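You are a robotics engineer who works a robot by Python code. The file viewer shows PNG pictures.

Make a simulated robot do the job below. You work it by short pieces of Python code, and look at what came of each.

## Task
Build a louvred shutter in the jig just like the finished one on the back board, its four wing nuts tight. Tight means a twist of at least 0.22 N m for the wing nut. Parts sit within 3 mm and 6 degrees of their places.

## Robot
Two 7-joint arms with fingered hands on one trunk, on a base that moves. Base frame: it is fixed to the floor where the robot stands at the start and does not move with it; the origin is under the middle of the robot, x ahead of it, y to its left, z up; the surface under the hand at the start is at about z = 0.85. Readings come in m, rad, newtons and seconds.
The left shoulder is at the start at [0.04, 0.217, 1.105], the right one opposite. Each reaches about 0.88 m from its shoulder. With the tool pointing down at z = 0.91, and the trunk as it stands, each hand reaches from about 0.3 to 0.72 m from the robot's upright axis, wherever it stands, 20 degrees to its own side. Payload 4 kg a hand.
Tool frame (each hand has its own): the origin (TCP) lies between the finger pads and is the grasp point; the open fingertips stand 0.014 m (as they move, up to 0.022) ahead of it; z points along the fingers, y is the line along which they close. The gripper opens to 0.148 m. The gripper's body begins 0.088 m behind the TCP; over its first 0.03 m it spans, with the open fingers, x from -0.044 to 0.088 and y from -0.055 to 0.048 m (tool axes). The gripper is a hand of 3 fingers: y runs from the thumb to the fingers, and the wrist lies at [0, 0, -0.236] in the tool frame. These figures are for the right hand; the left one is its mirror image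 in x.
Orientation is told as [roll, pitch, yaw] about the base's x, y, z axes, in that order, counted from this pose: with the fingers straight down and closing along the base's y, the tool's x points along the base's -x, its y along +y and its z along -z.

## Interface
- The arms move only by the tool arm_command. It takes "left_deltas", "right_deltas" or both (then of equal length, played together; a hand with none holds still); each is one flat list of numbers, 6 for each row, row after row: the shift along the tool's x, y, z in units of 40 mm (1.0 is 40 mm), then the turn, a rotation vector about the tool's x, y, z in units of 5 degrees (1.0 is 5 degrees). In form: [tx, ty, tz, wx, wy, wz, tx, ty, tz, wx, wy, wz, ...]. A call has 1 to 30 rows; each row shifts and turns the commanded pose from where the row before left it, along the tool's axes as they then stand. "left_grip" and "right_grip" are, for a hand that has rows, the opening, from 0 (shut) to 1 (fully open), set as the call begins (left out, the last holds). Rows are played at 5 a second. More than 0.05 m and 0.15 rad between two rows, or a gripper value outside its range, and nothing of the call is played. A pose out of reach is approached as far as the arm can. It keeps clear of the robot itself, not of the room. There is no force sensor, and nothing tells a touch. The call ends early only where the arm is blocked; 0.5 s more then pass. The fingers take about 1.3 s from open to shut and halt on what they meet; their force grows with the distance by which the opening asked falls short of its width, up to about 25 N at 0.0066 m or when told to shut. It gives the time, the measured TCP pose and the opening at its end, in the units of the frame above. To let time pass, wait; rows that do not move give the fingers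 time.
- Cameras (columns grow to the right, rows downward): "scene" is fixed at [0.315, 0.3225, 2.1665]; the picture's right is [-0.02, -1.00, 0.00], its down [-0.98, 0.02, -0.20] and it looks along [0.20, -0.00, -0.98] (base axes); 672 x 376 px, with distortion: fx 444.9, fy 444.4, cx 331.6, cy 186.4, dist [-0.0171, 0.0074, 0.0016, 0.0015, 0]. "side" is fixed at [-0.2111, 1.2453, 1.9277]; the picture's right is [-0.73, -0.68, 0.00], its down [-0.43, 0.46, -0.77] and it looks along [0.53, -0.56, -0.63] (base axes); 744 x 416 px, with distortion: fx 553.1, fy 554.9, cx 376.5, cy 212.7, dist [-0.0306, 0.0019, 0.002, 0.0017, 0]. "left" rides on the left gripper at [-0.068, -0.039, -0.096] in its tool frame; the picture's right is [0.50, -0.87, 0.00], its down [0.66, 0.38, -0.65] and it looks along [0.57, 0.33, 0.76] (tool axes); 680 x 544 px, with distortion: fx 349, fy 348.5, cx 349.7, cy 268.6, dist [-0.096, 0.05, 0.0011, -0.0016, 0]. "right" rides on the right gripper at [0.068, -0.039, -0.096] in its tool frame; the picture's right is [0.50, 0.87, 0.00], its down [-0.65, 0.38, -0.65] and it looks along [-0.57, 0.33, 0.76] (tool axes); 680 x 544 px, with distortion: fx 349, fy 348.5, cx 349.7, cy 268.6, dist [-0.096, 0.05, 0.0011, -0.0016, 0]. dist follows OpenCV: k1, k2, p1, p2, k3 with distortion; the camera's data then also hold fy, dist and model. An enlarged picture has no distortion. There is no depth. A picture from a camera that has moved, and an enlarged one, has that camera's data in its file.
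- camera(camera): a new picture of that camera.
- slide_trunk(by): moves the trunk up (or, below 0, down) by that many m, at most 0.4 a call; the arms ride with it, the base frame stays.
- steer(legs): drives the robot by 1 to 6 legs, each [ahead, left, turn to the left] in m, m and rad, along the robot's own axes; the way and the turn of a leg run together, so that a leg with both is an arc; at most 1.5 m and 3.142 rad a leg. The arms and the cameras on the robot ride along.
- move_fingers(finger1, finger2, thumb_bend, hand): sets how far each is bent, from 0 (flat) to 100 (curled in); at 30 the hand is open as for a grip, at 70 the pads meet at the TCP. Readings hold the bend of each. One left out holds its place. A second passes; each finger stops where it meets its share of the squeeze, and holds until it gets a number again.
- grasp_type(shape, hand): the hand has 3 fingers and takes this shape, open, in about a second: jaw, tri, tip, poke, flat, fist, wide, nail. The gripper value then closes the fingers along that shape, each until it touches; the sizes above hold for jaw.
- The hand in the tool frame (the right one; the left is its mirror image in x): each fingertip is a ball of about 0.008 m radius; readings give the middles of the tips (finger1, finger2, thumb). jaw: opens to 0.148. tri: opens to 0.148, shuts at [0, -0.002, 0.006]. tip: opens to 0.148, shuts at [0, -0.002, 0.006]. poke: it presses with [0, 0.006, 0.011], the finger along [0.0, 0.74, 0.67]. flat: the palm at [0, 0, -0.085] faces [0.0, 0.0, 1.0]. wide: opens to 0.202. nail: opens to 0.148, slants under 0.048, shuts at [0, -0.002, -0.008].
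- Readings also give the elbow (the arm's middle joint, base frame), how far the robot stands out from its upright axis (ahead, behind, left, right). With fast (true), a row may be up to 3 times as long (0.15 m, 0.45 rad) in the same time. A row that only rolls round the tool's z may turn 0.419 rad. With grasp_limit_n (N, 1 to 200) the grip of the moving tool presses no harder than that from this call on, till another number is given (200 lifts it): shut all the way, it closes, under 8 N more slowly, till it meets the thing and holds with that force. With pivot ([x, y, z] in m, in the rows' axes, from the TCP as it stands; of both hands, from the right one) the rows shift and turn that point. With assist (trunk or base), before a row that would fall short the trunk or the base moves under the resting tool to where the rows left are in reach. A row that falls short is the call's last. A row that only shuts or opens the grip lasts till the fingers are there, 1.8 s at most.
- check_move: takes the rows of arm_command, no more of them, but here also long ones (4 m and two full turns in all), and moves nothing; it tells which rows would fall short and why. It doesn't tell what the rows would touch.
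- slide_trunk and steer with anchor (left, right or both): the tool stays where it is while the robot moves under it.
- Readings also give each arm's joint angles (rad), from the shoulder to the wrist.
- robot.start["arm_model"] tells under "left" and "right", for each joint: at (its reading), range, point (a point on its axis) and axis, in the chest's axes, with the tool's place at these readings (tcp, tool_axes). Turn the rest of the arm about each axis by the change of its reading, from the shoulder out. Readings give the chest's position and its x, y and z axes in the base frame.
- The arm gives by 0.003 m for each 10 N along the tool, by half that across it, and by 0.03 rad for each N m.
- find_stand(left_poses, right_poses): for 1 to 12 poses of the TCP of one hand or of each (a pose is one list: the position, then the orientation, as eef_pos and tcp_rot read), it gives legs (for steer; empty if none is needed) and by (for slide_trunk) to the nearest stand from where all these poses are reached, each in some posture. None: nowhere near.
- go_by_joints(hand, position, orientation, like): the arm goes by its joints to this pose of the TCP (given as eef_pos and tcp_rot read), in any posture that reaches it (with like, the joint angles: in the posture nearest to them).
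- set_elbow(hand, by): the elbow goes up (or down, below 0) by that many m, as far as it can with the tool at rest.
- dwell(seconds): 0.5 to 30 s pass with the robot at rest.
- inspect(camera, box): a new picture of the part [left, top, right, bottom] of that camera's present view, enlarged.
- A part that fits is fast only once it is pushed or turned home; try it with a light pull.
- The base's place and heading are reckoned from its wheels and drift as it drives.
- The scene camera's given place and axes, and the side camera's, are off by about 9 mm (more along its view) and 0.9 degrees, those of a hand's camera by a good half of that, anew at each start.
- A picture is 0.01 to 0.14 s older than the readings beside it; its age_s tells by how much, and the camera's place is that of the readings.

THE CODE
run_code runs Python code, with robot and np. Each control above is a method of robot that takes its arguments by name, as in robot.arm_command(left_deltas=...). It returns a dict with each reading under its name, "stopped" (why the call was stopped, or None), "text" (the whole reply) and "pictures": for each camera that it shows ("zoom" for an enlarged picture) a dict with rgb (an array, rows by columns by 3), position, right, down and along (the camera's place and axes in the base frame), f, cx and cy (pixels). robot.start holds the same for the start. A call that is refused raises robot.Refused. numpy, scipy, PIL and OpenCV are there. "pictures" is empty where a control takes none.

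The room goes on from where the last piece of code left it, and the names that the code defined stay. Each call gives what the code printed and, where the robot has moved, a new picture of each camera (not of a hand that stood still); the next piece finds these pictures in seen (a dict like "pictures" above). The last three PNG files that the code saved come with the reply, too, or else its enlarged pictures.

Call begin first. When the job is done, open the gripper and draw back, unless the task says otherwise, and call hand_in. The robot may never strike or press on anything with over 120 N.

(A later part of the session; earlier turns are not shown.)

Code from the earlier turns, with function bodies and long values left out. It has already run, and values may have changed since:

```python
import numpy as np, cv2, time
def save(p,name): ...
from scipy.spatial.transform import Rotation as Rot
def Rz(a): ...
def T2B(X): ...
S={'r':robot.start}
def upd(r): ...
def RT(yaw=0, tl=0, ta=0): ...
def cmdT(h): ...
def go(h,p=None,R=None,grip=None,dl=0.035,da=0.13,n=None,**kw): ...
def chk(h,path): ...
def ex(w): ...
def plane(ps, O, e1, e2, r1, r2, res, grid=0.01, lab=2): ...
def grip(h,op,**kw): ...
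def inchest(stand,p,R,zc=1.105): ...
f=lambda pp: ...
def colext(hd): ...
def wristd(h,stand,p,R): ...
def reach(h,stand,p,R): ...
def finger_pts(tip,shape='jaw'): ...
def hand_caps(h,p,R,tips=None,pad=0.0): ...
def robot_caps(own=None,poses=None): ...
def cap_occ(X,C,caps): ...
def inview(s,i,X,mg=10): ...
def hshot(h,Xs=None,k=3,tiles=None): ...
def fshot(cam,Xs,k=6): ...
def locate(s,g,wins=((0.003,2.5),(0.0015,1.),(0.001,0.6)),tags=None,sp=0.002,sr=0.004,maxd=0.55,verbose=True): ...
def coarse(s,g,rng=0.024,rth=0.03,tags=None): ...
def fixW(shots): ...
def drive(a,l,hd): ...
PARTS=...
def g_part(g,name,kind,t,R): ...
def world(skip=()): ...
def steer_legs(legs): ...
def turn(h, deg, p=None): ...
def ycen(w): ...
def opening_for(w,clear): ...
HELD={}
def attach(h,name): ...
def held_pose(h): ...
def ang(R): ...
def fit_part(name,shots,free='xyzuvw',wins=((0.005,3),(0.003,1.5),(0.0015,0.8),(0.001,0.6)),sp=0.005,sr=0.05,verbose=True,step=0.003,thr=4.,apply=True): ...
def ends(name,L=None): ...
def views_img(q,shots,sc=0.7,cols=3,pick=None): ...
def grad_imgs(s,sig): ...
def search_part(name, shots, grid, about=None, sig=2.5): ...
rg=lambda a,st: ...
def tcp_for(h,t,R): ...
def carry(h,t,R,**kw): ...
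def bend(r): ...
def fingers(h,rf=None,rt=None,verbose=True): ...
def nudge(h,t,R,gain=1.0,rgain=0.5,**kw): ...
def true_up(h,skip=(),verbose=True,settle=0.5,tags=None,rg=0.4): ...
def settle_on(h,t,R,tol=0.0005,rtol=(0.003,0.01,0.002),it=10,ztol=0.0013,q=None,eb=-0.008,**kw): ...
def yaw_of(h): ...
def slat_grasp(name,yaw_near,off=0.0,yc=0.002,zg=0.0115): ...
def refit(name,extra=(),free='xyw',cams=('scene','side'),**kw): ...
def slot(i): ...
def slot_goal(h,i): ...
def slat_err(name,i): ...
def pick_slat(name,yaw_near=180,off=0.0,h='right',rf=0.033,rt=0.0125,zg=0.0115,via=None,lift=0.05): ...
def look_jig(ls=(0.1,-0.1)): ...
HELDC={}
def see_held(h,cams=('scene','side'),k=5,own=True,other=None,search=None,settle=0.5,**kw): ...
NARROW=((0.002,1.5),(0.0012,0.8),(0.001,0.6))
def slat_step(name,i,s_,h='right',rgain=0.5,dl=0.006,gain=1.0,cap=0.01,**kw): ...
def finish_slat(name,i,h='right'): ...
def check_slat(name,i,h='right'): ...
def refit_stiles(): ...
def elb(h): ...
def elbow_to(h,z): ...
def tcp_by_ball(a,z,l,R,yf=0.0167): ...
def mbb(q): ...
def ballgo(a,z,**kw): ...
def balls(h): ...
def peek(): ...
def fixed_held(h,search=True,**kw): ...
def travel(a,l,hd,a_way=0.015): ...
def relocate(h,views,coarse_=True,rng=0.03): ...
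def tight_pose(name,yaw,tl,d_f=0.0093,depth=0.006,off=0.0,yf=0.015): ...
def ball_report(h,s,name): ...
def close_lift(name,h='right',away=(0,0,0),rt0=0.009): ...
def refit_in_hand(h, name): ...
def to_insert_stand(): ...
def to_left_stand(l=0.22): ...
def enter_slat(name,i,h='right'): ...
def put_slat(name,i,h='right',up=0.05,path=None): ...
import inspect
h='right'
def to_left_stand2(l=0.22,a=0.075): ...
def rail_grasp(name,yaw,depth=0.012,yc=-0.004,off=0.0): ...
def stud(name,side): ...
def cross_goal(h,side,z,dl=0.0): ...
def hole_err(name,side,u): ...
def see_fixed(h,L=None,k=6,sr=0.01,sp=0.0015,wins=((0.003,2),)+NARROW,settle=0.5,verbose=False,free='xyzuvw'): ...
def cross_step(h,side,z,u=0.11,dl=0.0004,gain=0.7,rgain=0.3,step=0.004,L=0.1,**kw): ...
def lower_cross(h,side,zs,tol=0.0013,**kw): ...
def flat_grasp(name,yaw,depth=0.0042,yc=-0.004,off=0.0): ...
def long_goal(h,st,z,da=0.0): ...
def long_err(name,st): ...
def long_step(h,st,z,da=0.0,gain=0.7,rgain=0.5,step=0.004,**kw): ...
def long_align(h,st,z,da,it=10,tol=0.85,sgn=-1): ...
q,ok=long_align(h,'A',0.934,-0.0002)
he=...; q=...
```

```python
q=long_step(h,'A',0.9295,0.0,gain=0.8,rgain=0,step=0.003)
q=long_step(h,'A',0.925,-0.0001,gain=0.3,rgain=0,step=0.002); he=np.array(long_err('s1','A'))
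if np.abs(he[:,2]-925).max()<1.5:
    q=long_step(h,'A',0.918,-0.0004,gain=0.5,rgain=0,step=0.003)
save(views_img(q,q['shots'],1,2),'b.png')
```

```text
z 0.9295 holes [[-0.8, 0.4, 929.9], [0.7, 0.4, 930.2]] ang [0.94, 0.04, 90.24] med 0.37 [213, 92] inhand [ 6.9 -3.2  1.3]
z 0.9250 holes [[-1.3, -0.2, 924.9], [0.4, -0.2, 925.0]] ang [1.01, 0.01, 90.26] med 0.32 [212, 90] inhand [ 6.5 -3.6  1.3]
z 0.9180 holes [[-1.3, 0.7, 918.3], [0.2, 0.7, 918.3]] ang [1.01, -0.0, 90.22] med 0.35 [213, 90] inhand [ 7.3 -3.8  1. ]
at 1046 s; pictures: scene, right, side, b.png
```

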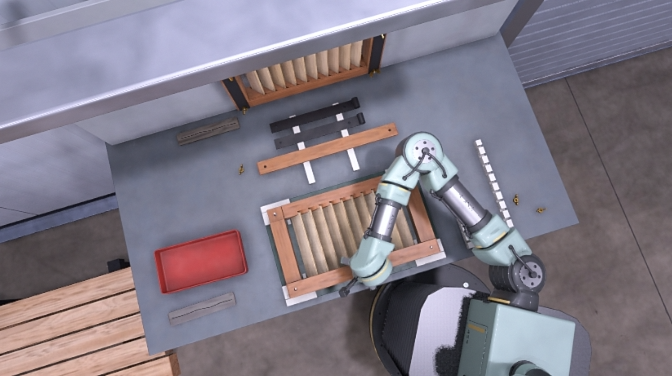

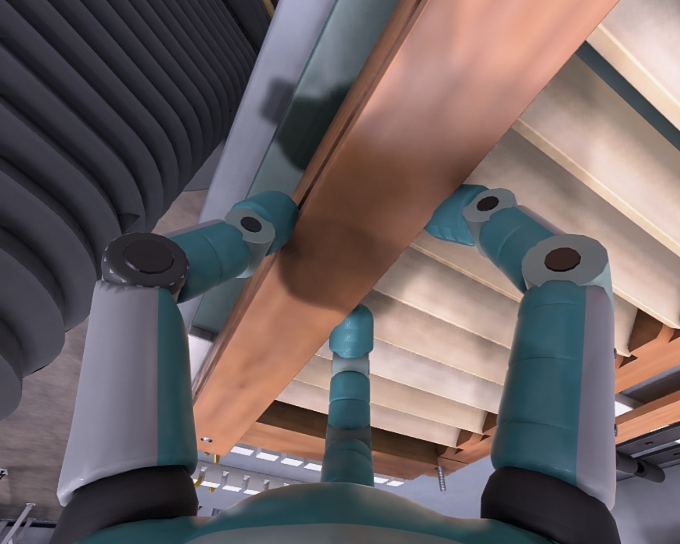

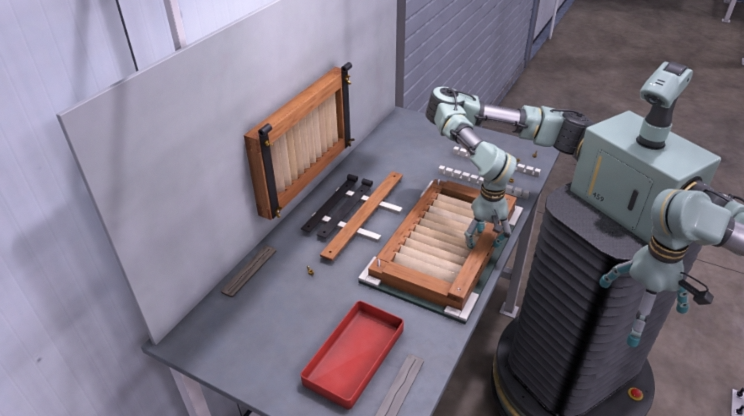

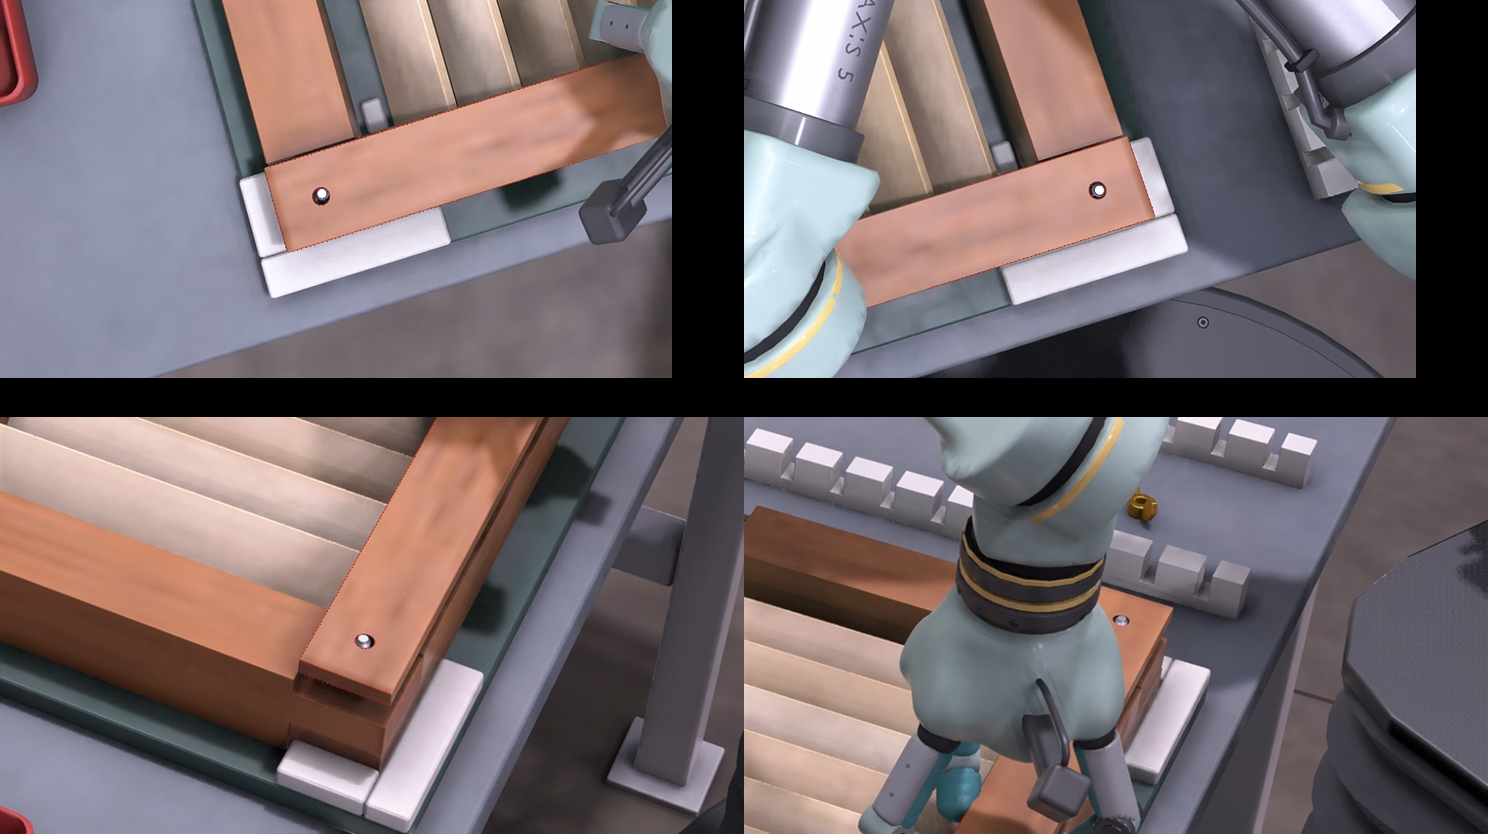

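```python
q=long_step(h,'A',0.9105,-0.0006,gain=0.5,rgain=0,step=0.003); he=np.array(long_err('s1','A'))
if np.abs(he[:,2]-910.5).max()<1.2:
    q=long_step(h,'A',0.9075,-0.0006,gain=0.3,rgain=0,step=0.002)
    fingers(h,0.046,0.032); fingers(h,0.056,0.040); del HELD[h]; HELDC[h]=None
    p,R=cmdT(h); go(h,p+[0,0,0.02],dl=0.007); go(h,[0.55,-0.02,1.04],RT(270))
    PARTS['s1']=('strip',np.r_[PARTS['s1'][1][:2],0.9053],Rz(np.radians(90.1)))
    sh=[fshot(c,ends('s1',0.19),6) for c in('scene','side')]
    q=fit_part('s1',sh,'xyzuw',sr=0.005,sp=0.001,wins=NARROW); print(long_err('s1','A'))
save(views_img(q,sh,1,2),'b.png')
```

```text
z 0.9105 holes [[-1.2, 0.5, 910.5], [0.2, 0.5, 910.6]] ang [0.89, 0.01, 90.21] med 0.36 [213, 91] inhand [ 7.4 -3.7  1. ]
z 0.9075 holes [[-1.2, -0.1, 907.2], [-0.3, -0.1, 906.6]] ang [0.65, -0.09, 90.14] med 0.38 [213, 89] inhand [ 7.  -3.9  1.6]
tips [[38.0, 25.0, 6.1], [-39.0, 23.6, 6.1], [-0.7, -35.5, 6.4]] [50.0, 50.0, 56.0]
tips [[39.0, 26.3, 5.2], [-48.1, 29.0, 5.7], [-0.9, -40.9, 5.9]] [49.0, 44.0, 52.0]
s1 at [3.893e-01 7.000e-04 9.052e-01] [0.000e+00 3.000e-02 9.001e+01] moved [-0.5 -0.  -0.1 -0.6  0.  -1.6] sd [0.  0.1 0.1 0.5 0.2] n [298, 175] med 0.47
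[[-1.2, -0.1, 905.1], [-1.2, -0.1, 905.3]]
at 1055 s; pictures: scene, right, side, b.png
```

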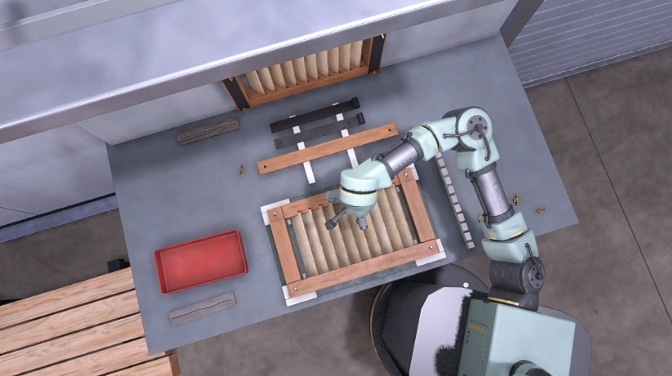

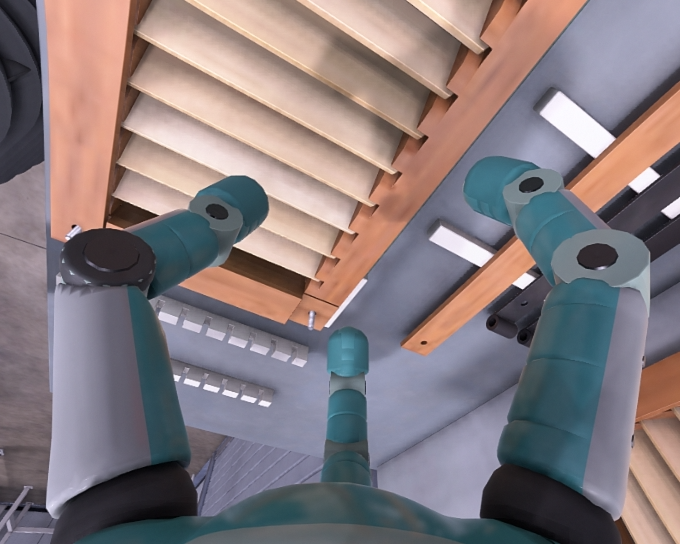

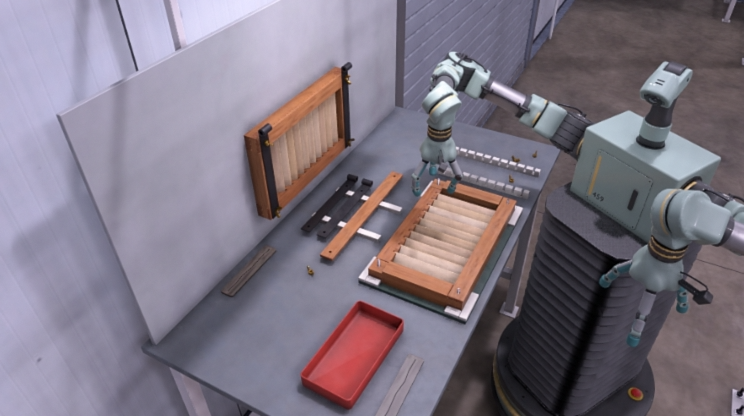

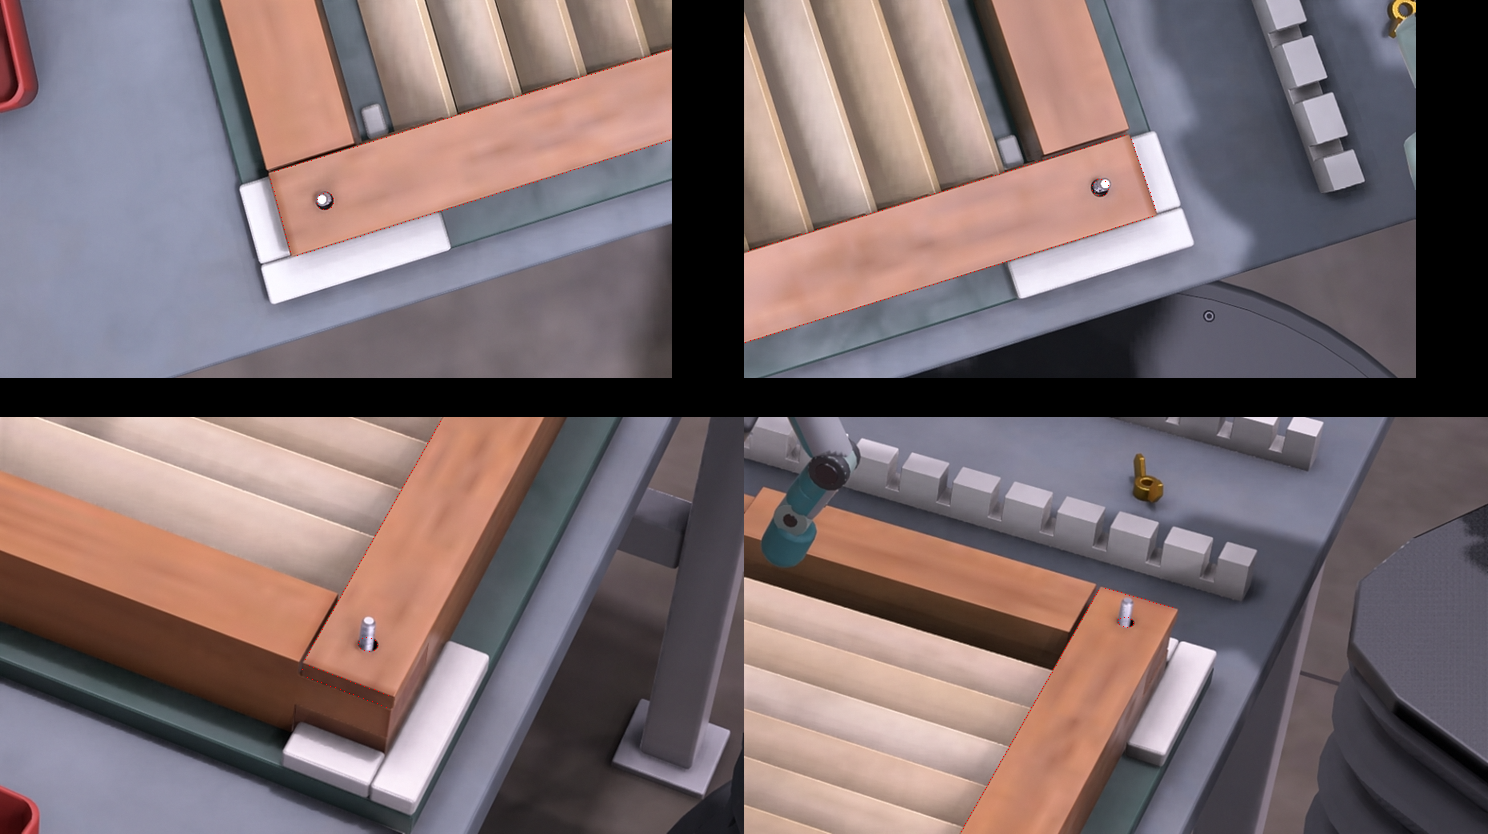

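```python
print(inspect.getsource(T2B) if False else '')
sh=fshot('scene',[[0.78,0,0.87]],5)
def shot_pics(s): return [s.pic(i) for i in range(len(s.pics))]
im=plane(shot_pics(sh),[0,0,0.866],[0,-1,0],[1,0,0],(-0.12,0.12),(0.66,0.92),0.0003)
save(im,'a.png')
```

```text
at 1055 s; pictures: a.png
```

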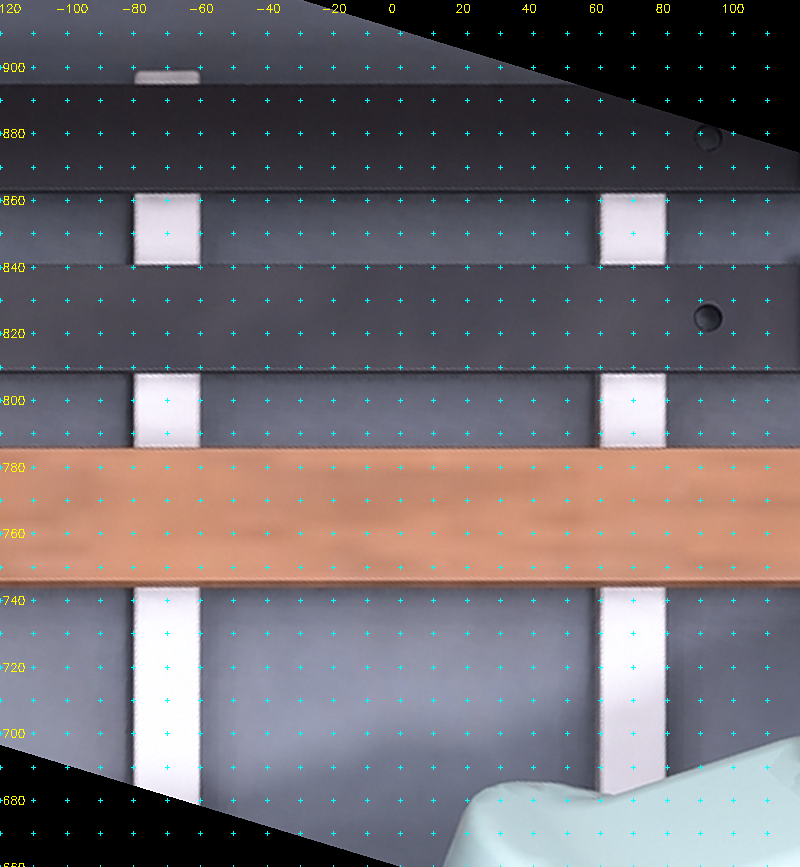

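```python
grip(h,0.06); fingers(h,0.053,0.038)
pg,Rg=flat_grasp('s2',270,off=0.009,depth=0.004)
c=chk(h,[(pg+[0,0,0.1],Rg),(pg,Rg)]); print(c)
go(h,pg+[0,0,0.1],Rg); print(elb(h))
go(h,pg+[0,0,0.04],Rg); s=true_up(h); print(elb(h),S['r'][h+'_joint angles']); ball_report(h,s,'s2')
go(h,pg+[0,0,0.018],Rg,dl=0.01); s=true_up(h); ball_report(h,s,'s2')
go(h,pg+[0,0,0.008],Rg,dl=0.005); s=true_up(h); ball_report(h,s,'s2')
go(h,pg,Rg,dl=0.004); s=true_up(h); ball_report(h,s,'s2')
a=fshot('side',[pg],5); save(a.pics[0],'a.png')
```

```text
tips [[45.7, 27.1, 6.1], [-47.3, 26.6, 5.6], [0.1, -39.1, 5.2]] [45.0, 45.0, 53.0]
every row is in reach
right fingertips at the last pose, as now bent (base frame): [[0.702, 0.382, 0.869], [0.723, 0.291, 0.869], [0.648, 0.323, 0.869]]
[ 0.614 -0.234  1.195]
true-cmd [-0.4 -0.8 -0.1 -4.  -2.9  0.5] n 594 med 0.19 inl 0.90
[ 0.623 -0.239  1.164] [1.845, 0.85, -1.977, 0.993, -1.888, 1.817, -2.567]
balls in s2 [[53.9, -30.7, 35.7], [-39.1, -30.3, 36.6], [8.3, 35.5, 36.6]]
true-cmd [ 0.7  0.6 -0.5 -3.5 -3.   0.6] n 542 med 0.22 inl 0.93
balls in s2 [[55.3, -31.8, 13.3], [-37.7, -31.3, 14.1], [9.6, 34.4, 14.2]]
true-cmd [-0.1  0.6  1.   3.1  3.5 -5.1] n 508 med 0.24 inl 0.91
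balls in s2 [[55.2, -31.2, 4.9], [-37.8, -30.2, 5.1], [9.9, 35.2, 5.9]]
true-cmd [ 0.3  0.2 -0.   3.4  3.4 -4.8] n 482 med 0.25 inl 0.91
balls in s2 [[54.8, -31.6, -4.1], [-38.2, -30.6, -3.9], [9.5, 34.9, -3.1]]
at 1065 s; pictures: scene, right, side, a.png
```

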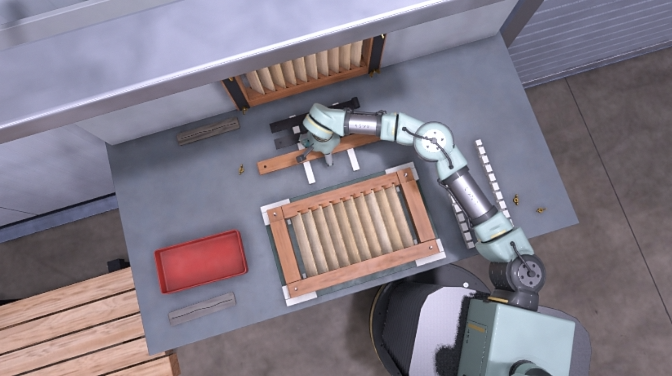

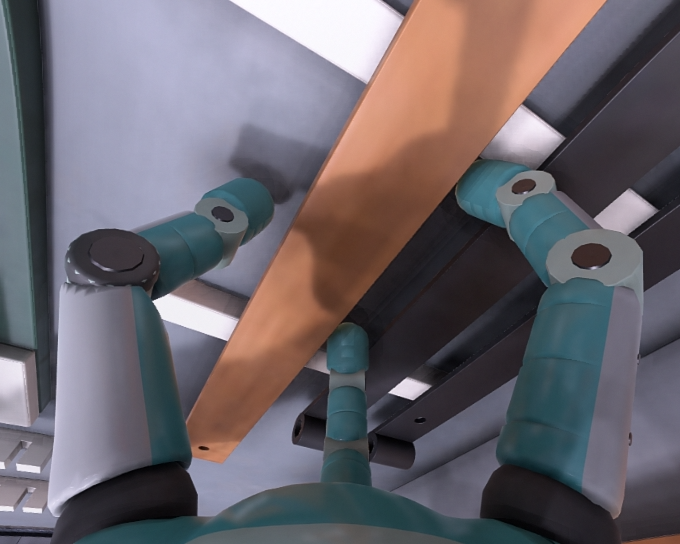

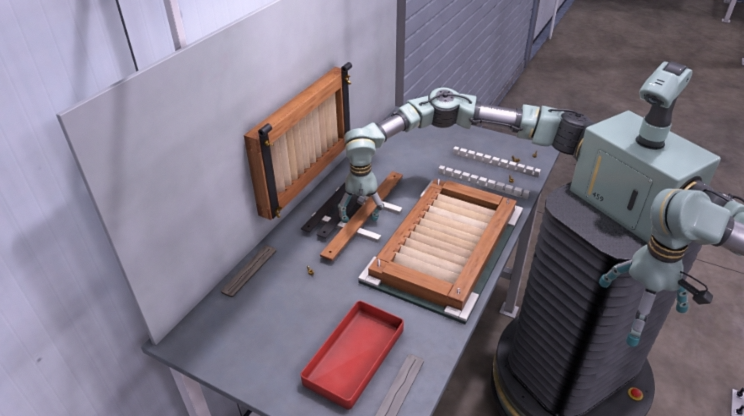

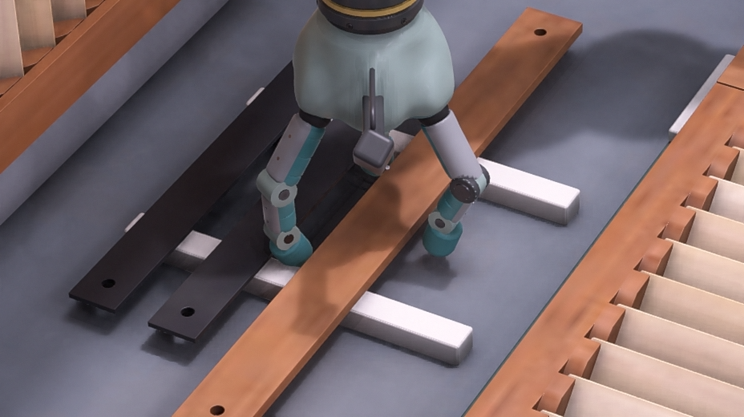

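```python
go(h,pg+[0,0,-0.0006],Rg,dl=0.004)
fingers(h,0.036,0.037); fingers(h,None,0.026); upd(robot.dwell(seconds=0.7))
attach(h,'s2'); HELDC[h]=None
p,R=cmdT(h); go(h,p+[0,0,0.008],dl=0.003); go(h,p+[0,0,0.02],dl=0.008)
q=see_held(h,sr=0.03,sp=0.002,search=dict(x=rg(0.004,0.001),z=rg(0.002,0.001),w=rg(0.02,0.005),u=rg(0.01,0.005)))
print(np.round(HELD[h][1]*1000,1),ang(HELD[h][2]), S['r']['right_fingertips'])
if q['_med']<0.35 and abs(HELD[h][1][2]-0.0015)<0.0025:
    p,R=cmdT(h); go(h,p+[-0.02,0,0.085],dl=0.02)
    t,R=long_goal(h,'B',0.975,0.0003); carry(h,t,R,dl=0.025); print(elb(h),S['r'][h+'_joint angles'])
    t,R=long_goal(h,'B',0.942,0.0003); carry(h,t,R,dl=0.015)
    q=see_held(h,sr=0.01,sp=0.002); print(long_err('s2','B'),elb(h))
    q=long_step(h,'B',0.936,0.0003,rgain=0.6)
save(views_img(q,q['shots'],1,2,[0,1,2,3]),'b.png')
```

```text
tips [[33.3, 18.7, 6.7], [-32.7, 18.4, 5.9], [0.3, -37.0, 5.7]] [54.0, 54.0, 54.0]
tips [[33.1, 20.5, 4.3], [-33.2, 21.0, 5.2], [0.1, -29.1, 6.7]] [53.0, 53.0, 59.0]
search 18.5 [-1.  0.  2. 10.  0.  5.]
s2 at [ 0.7639 -0.0053  0.8943] [-1.42 -0.24 90.42] moved [  1.2  -0.3  -1.1  -5.6 -24.8   2.1] sd [0.1 0.1 0.1 0.4 3.1 0.3] n [186, 373, 107] med 0.12
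[-9.3 -3.8  0.5] [178.58   0.24  -0.42] [[0.0331, 0.0205, 0.0043], [-0.0332, 0.021, 0.0052], [0.0001, -0.0291, 0.0067]]
[ 0.624 -0.274  1.202] [2.016, 0.911, -1.906, 1.604, -1.911, 1.937, -2.066]
s2 at [0.6096 0.0012 0.9425] [-0.19  0.2  89.88] moved [-0.4  0.3  0.   0.4 -2.3 -0.4] sd [0.1 0.1 0.1 0.5 3.4 0.3] n [75, 349, 107] med 0.18
[[-0.2, 0.4, 941.8], [-0.9, 0.4, 943.2]] [ 0.624 -0.27   1.182]
z 0.9360 holes [[-0.2, 0.1, 936.4], [-0.9, 0.1, 935.1]] ang [0.32, -0.2, 89.89] med 0.10 [76, 338] inhand [-8.9 -5.2  0.3]
at 1079 s; pictures: scene, right, side, b.png
```

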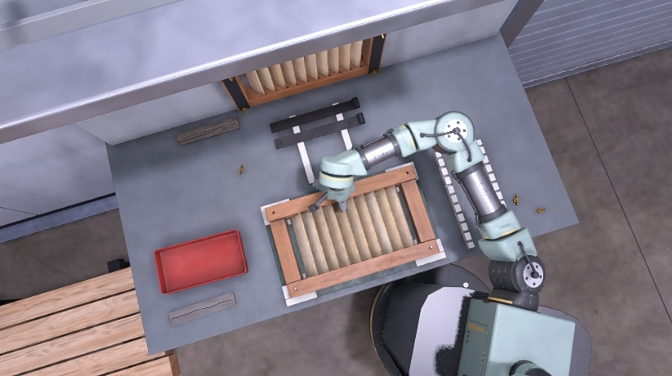

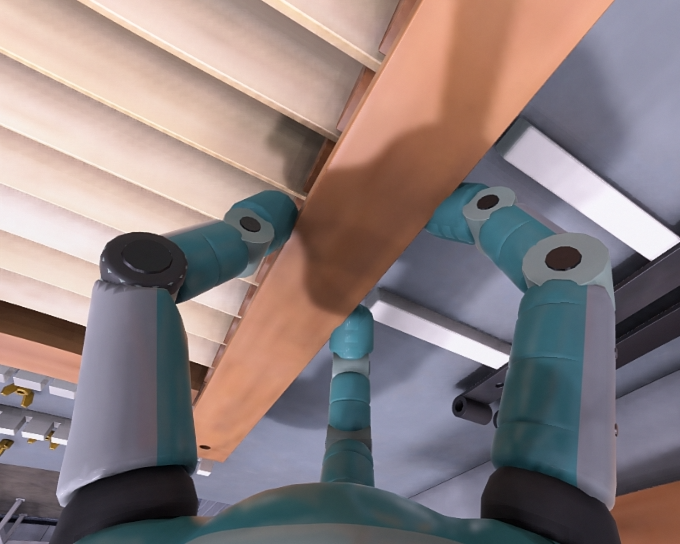

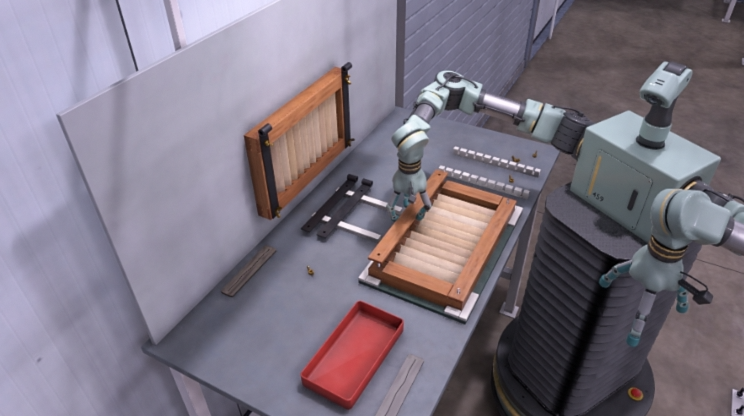

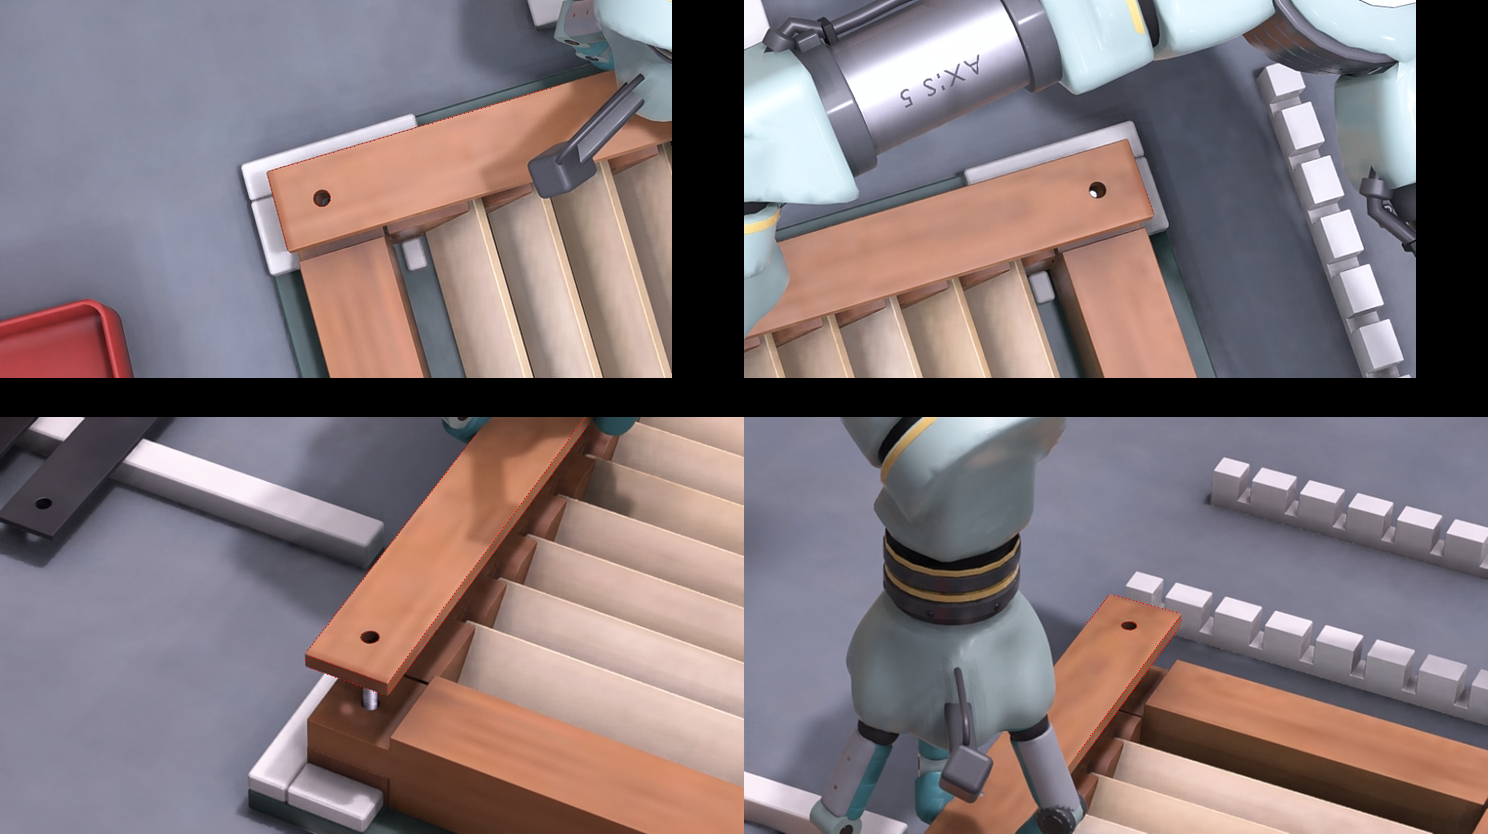

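```python
ok=True
for z,da,g in [(0.931,0.0002,0.7),(0.925,0.0003,0.5),(0.917,0.0007,0.7),(0.9105,0.0007,0.5)]:
    q=long_step(h,'B',z,da,gain=g,rgain=0,step=0.003); he=np.array(long_err('s2','B'))
    if np.abs(he[:,2]-z*1000).max()>1.6 or np.abs(he[:,:2]).max()>1.5: ok=False; print('check'); break
if ok:
    q=long_step(h,'B',0.9078,0.0006,gain=0.3,rgain=0,step=0.002)
save(views_img(q,q['shots'],1,2),'b.png')
```

```text
z 0.9310 holes [[0.4, 0.1, 932.0], [-0.2, 0.1, 930.7]] ang [0.46, -0.19, 89.89] med 0.09 [76, 340] inhand [-8.8 -5.1 -0.1]
z 0.9250 holes [[1.1, 0.2, 925.0], [1.2, 0.2, 923.1]] ang [0.46, -0.27, 90.01] med 0.10 [77, 337] inhand [-8.7 -4.1  0.8]
check
at 1081 s; pictures: scene, right, side, b.png
```

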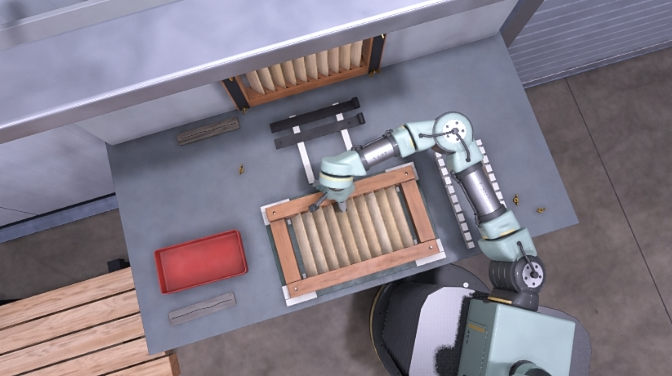

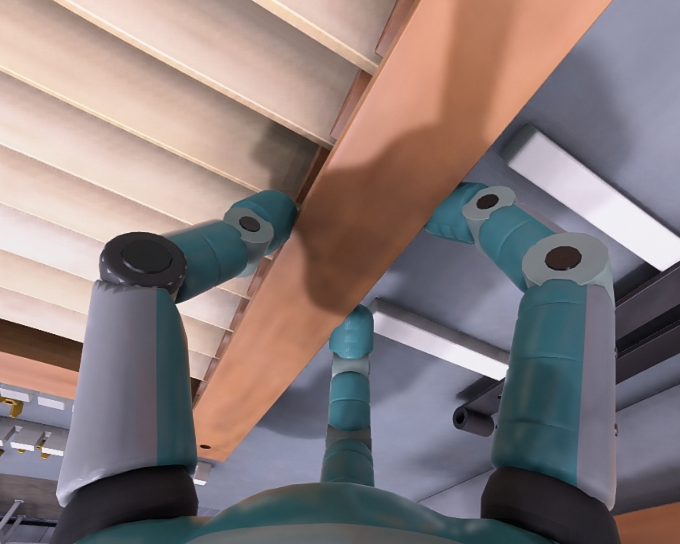

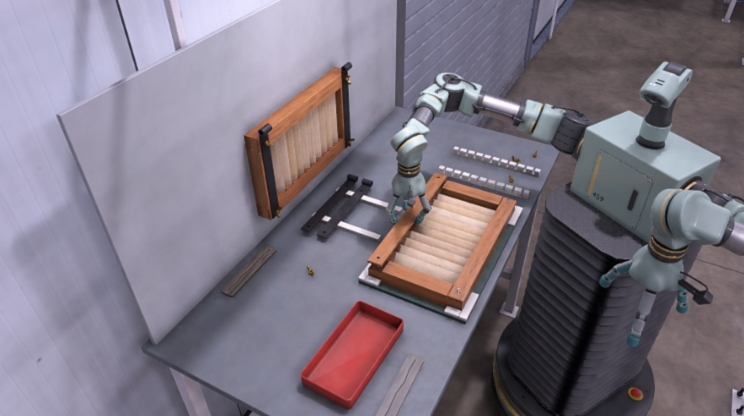

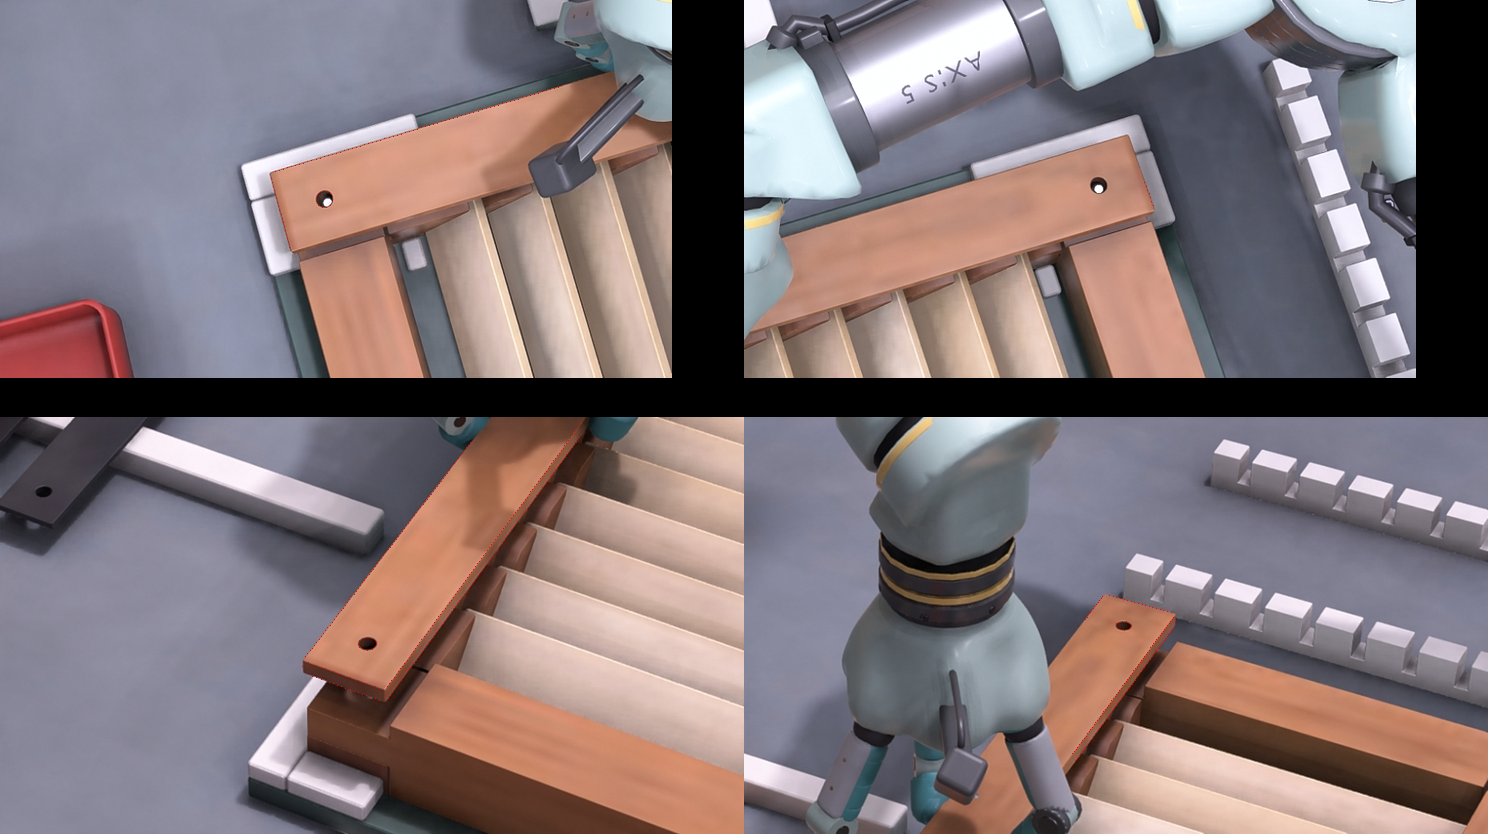

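```python
ok=True
for z,da,g in [(0.917,0.0006,0.6),(0.9105,0.0006,0.5)]:
    q=long_step(h,'B',z,da,gain=g,rgain=0,step=0.003); he=np.array(long_err('s2','B'))
    if (he[:,2]-z*1000).max()>1.8: ok=False; print('check'); break
if ok:
    q=long_step(h,'B',0.908,0.0006,gain=0.3,rgain=0,step=0.002)
    fingers(h,0.048,0.032); fingers(h,0.058,0.036); del HELD[h]; HELDC[h]=None
    p,R=cmdT(h); go(h,p+[0,0,0.02],dl=0.007); go(h,[0.72,0.0,1.04],RT(270))
    PARTS['s2']=('strip',np.r_[PARTS['s2'][1][:2],0.9053],Rz(np.radians(90.0)))
    sh=[fshot(c,ends('s2',0.19),6) for c in('scene','side')]
    q=fit_part('s2',sh,'xyzuw',sr=0.005,sp=0.001,wins=NARROW); print(long_err('s2','B')); q['shots']=sh
save(views_img(q,q['shots'],1,2),'b.png')
```

```text
z 0.9170 holes [[0.9, 0.3, 918.3], [0.6, 0.3, 917.0]] ang [0.41, -0.2, 89.95] med 0.10 [77, 338] inhand [-8.5 -4.2  0.1]
z 0.9105 holes [[0.3, 0.9, 911.4], [0.3, 0.9, 910.7]] ang [0.59, -0.1, 89.99] med 0.10 [76, 328] inhand [-7.8 -4.6 -0.4]
z 0.9080 holes [[0.3, 0.9, 910.7], [0.2, 0.9, 909.6]] ang [0.42, -0.16, 89.97] med 0.11 [78, 325] inhand [-7.5 -4.8 -2.5]
tips [[42.6, 24.6, 5.9], [-40.9, 25.6, 6.1], [0.2, -43.9, 7.2]] [48.0, 48.0, 52.0]
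tips [[50.6, 29.6, 6.1], [-51.2, 30.2, 6.2], [-0.3, -52.8, 7.1]] [42.0, 42.0, 44.0]
s2 at [0.6113 0.0013 0.9053] [0.000e+00 3.000e-02 9.002e+01] moved [ 0.9 -0.4 -0.  -0.5  0.   0.4] sd [0.1 0.1 0.1 0.5 0.3] n [175, 419] med 0.19
[[1.0, 0.5, 905.2], [1.2, 0.5, 905.4]]
at 1091 s; pictures: scene, right, side, b.png
```

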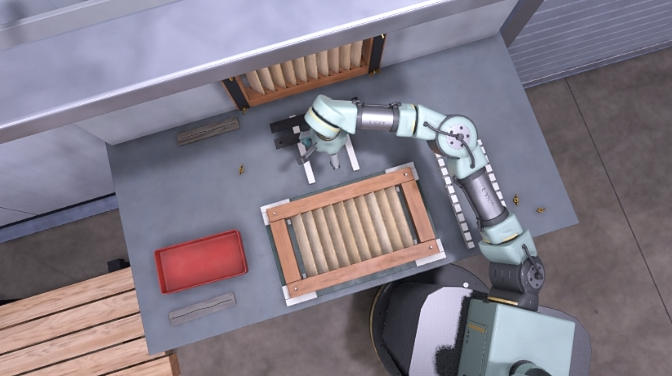

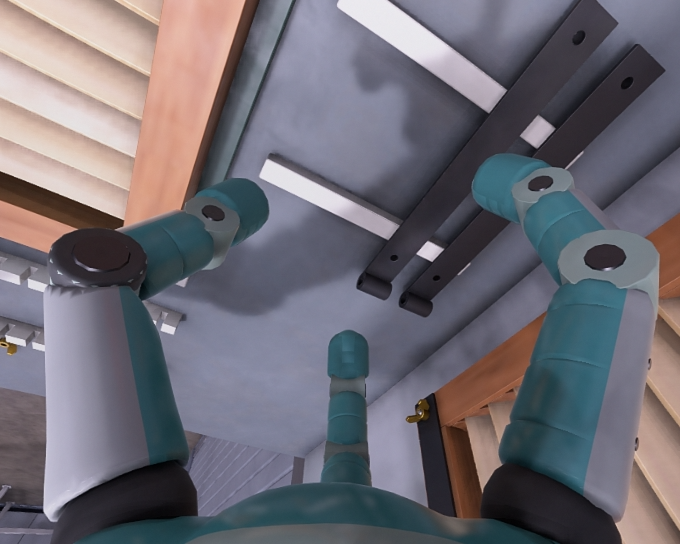

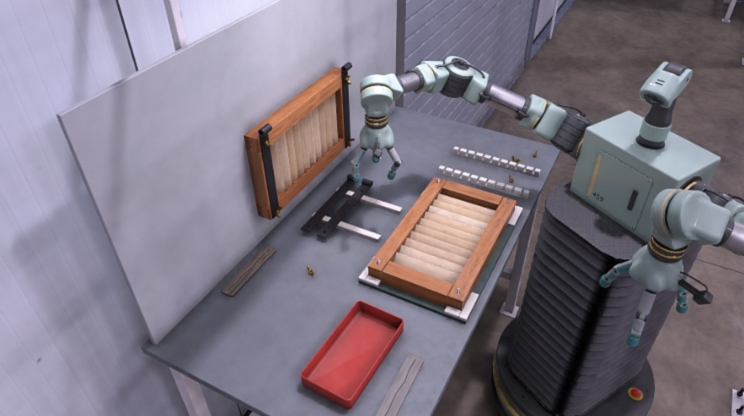

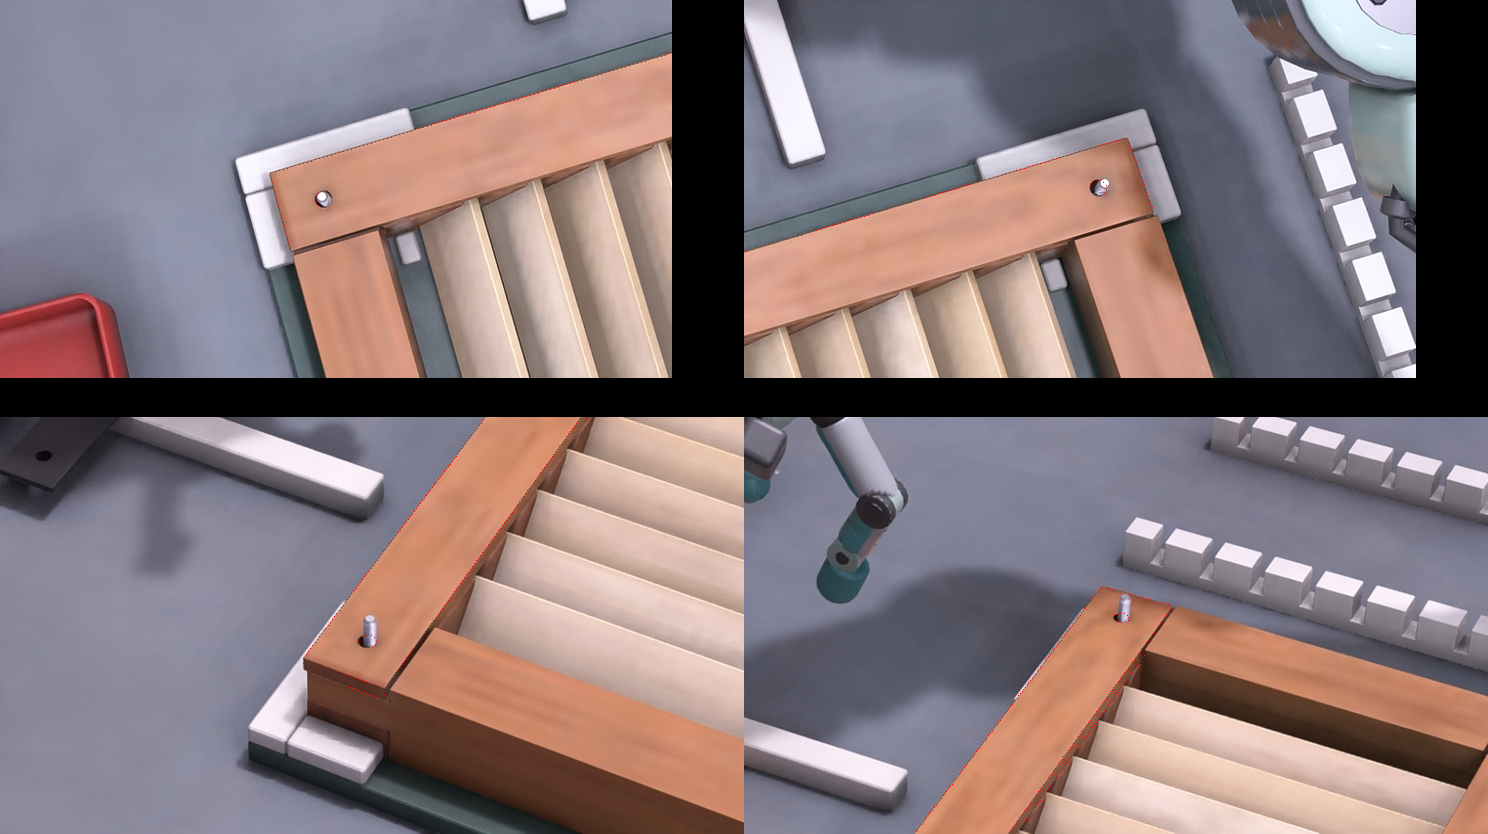

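```python
ORDER=['t2','t1','t5','t4','t3','t0','t7','t6','t8','t9']
grip(h,0.06); go(h,[0.70,-0.2,1.05],RT(220))
sh=[fshot(c,[[0.5,0.1,0.89],[0.5,-0.1,0.89]],6) for c in('scene','side')]
for i,n in enumerate(ORDER):
    q=fit_part(n,sh,'yzuw',sr=0.01,sp=0.001,wins=NARROW,verbose=False,apply=False)
    t,R=slot(i); print(i,n,np.round((q['t']-t)*1000,1),np.round(ang(q['R']),1),'med %.2f'%q['_med'],[0 if M is None else len(M['e']) for M in q['_Ms']])
elbow_to(h,1.22)
travel(0.066,-0.10,60)
ss=relocate(h,[([0.66,0.05,1.04],RT(200)),([0.72,0.0,1.02],RT(90))],rng=0.02)
for n in('k1','k2'): q=refit(n,[ss[-1]],sr=0.005,sp=0.001,wins=NARROW)
```

```text
0 t2 [-0.1  0.  -0.4] [45.6  0.1 -0. ] med 0.17 [162, 0]
1 t1 [-0.1  0.4  0. ] [47.  0. -0.] med 0.12 [172, 60]
2 t5 [ 0.1  0.1 -0.1] [45.9  0.  -0. ] med 0.10 [173, 60]
3 t4 [ 0.1  0.  -0.3] [45.5  0.   0. ] med 0.10 [120, 60]
4 t3 [ 0.1 -0.  -0.3] [46.6 -0.  -0. ] med 0.35 [120, 60]
5 t0 [ 0.1  0.  -0.3] [46.6 -0.  -0. ] med 0.43 [120, 60]
6 t7 [ 0.1 -0.1 -0.2] [47.1  0.  -0. ] med 0.54 [110, 60]
7 t6 [ 0.1  0.2 -0.2] [47.8  0.  -0. ] med 0.51 [116, 60]
8 t8 [ 0.1  0.1 -0.3] [47.7  0.  -0. ] med 0.50 [117, 59]
9 t9 [ 0.1  0.2 -0.2] [47.7  0.  -0. ] med 0.48 [110, 60]
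elbow [ 0.612 -0.446  1.182] -> [ 0.606 -0.452  1.211] [2.822, 1.285, -2.52, 1.676, -2.096, 2.288, -1.78]
base [ 0.068 -0.1  ] 59.6
coarse [ 1.0021e+01  0.0000e+00 -0.0000e+00 -2.0000e-03]
locate right n 1867 med 0.09 inl 0.99 shift [-2.   1.4  0.2  1.2 -1.5  6.3] sd [0.2 0.2 0.2 0.7 0.5 0.4]
W -0.2219 [ 0.0251 -0.1636  0.0002] dz 0.0002
locate right n 1344 med 0.11 inl 0.99 shift [ 0.4 -0.8 -0.4 -1.1 -1.8 -1.4] sd [0.2 0.3 0.2 0.9 0.6 0.5]
W -0.2226 [ 0.0252 -0.1635  0.0002] dz -0.0001
 true-cmd [[1.2, 0.4, 0.2, -0.1, -1.1, -0.4], [0.4, -1.3, 1.7, -2.6, 0.8, -0.5]]
base [ 0.068 -0.101] 60.0
k1 at [0.8237 0.0179 0.8693] [  0.     0.   -90.03] moved [-0.2  0.   0.   0.   0.  -0.9] sd [0.  0.2 0.6] n [110, 310, 52] med 0.13
k2 at [0.8777 0.0171 0.8693] [  0.     0.   -90.01] moved [ 0.  -0.6  0.   0.   0.   0.3] sd [0.  0.2 0.5] n [113, 307, 151] med 0.16
at 1105 s; pictures: scene, right, left, side, 4067_zoom.png, 4068_zoom.png, 4069_zoom.png
```

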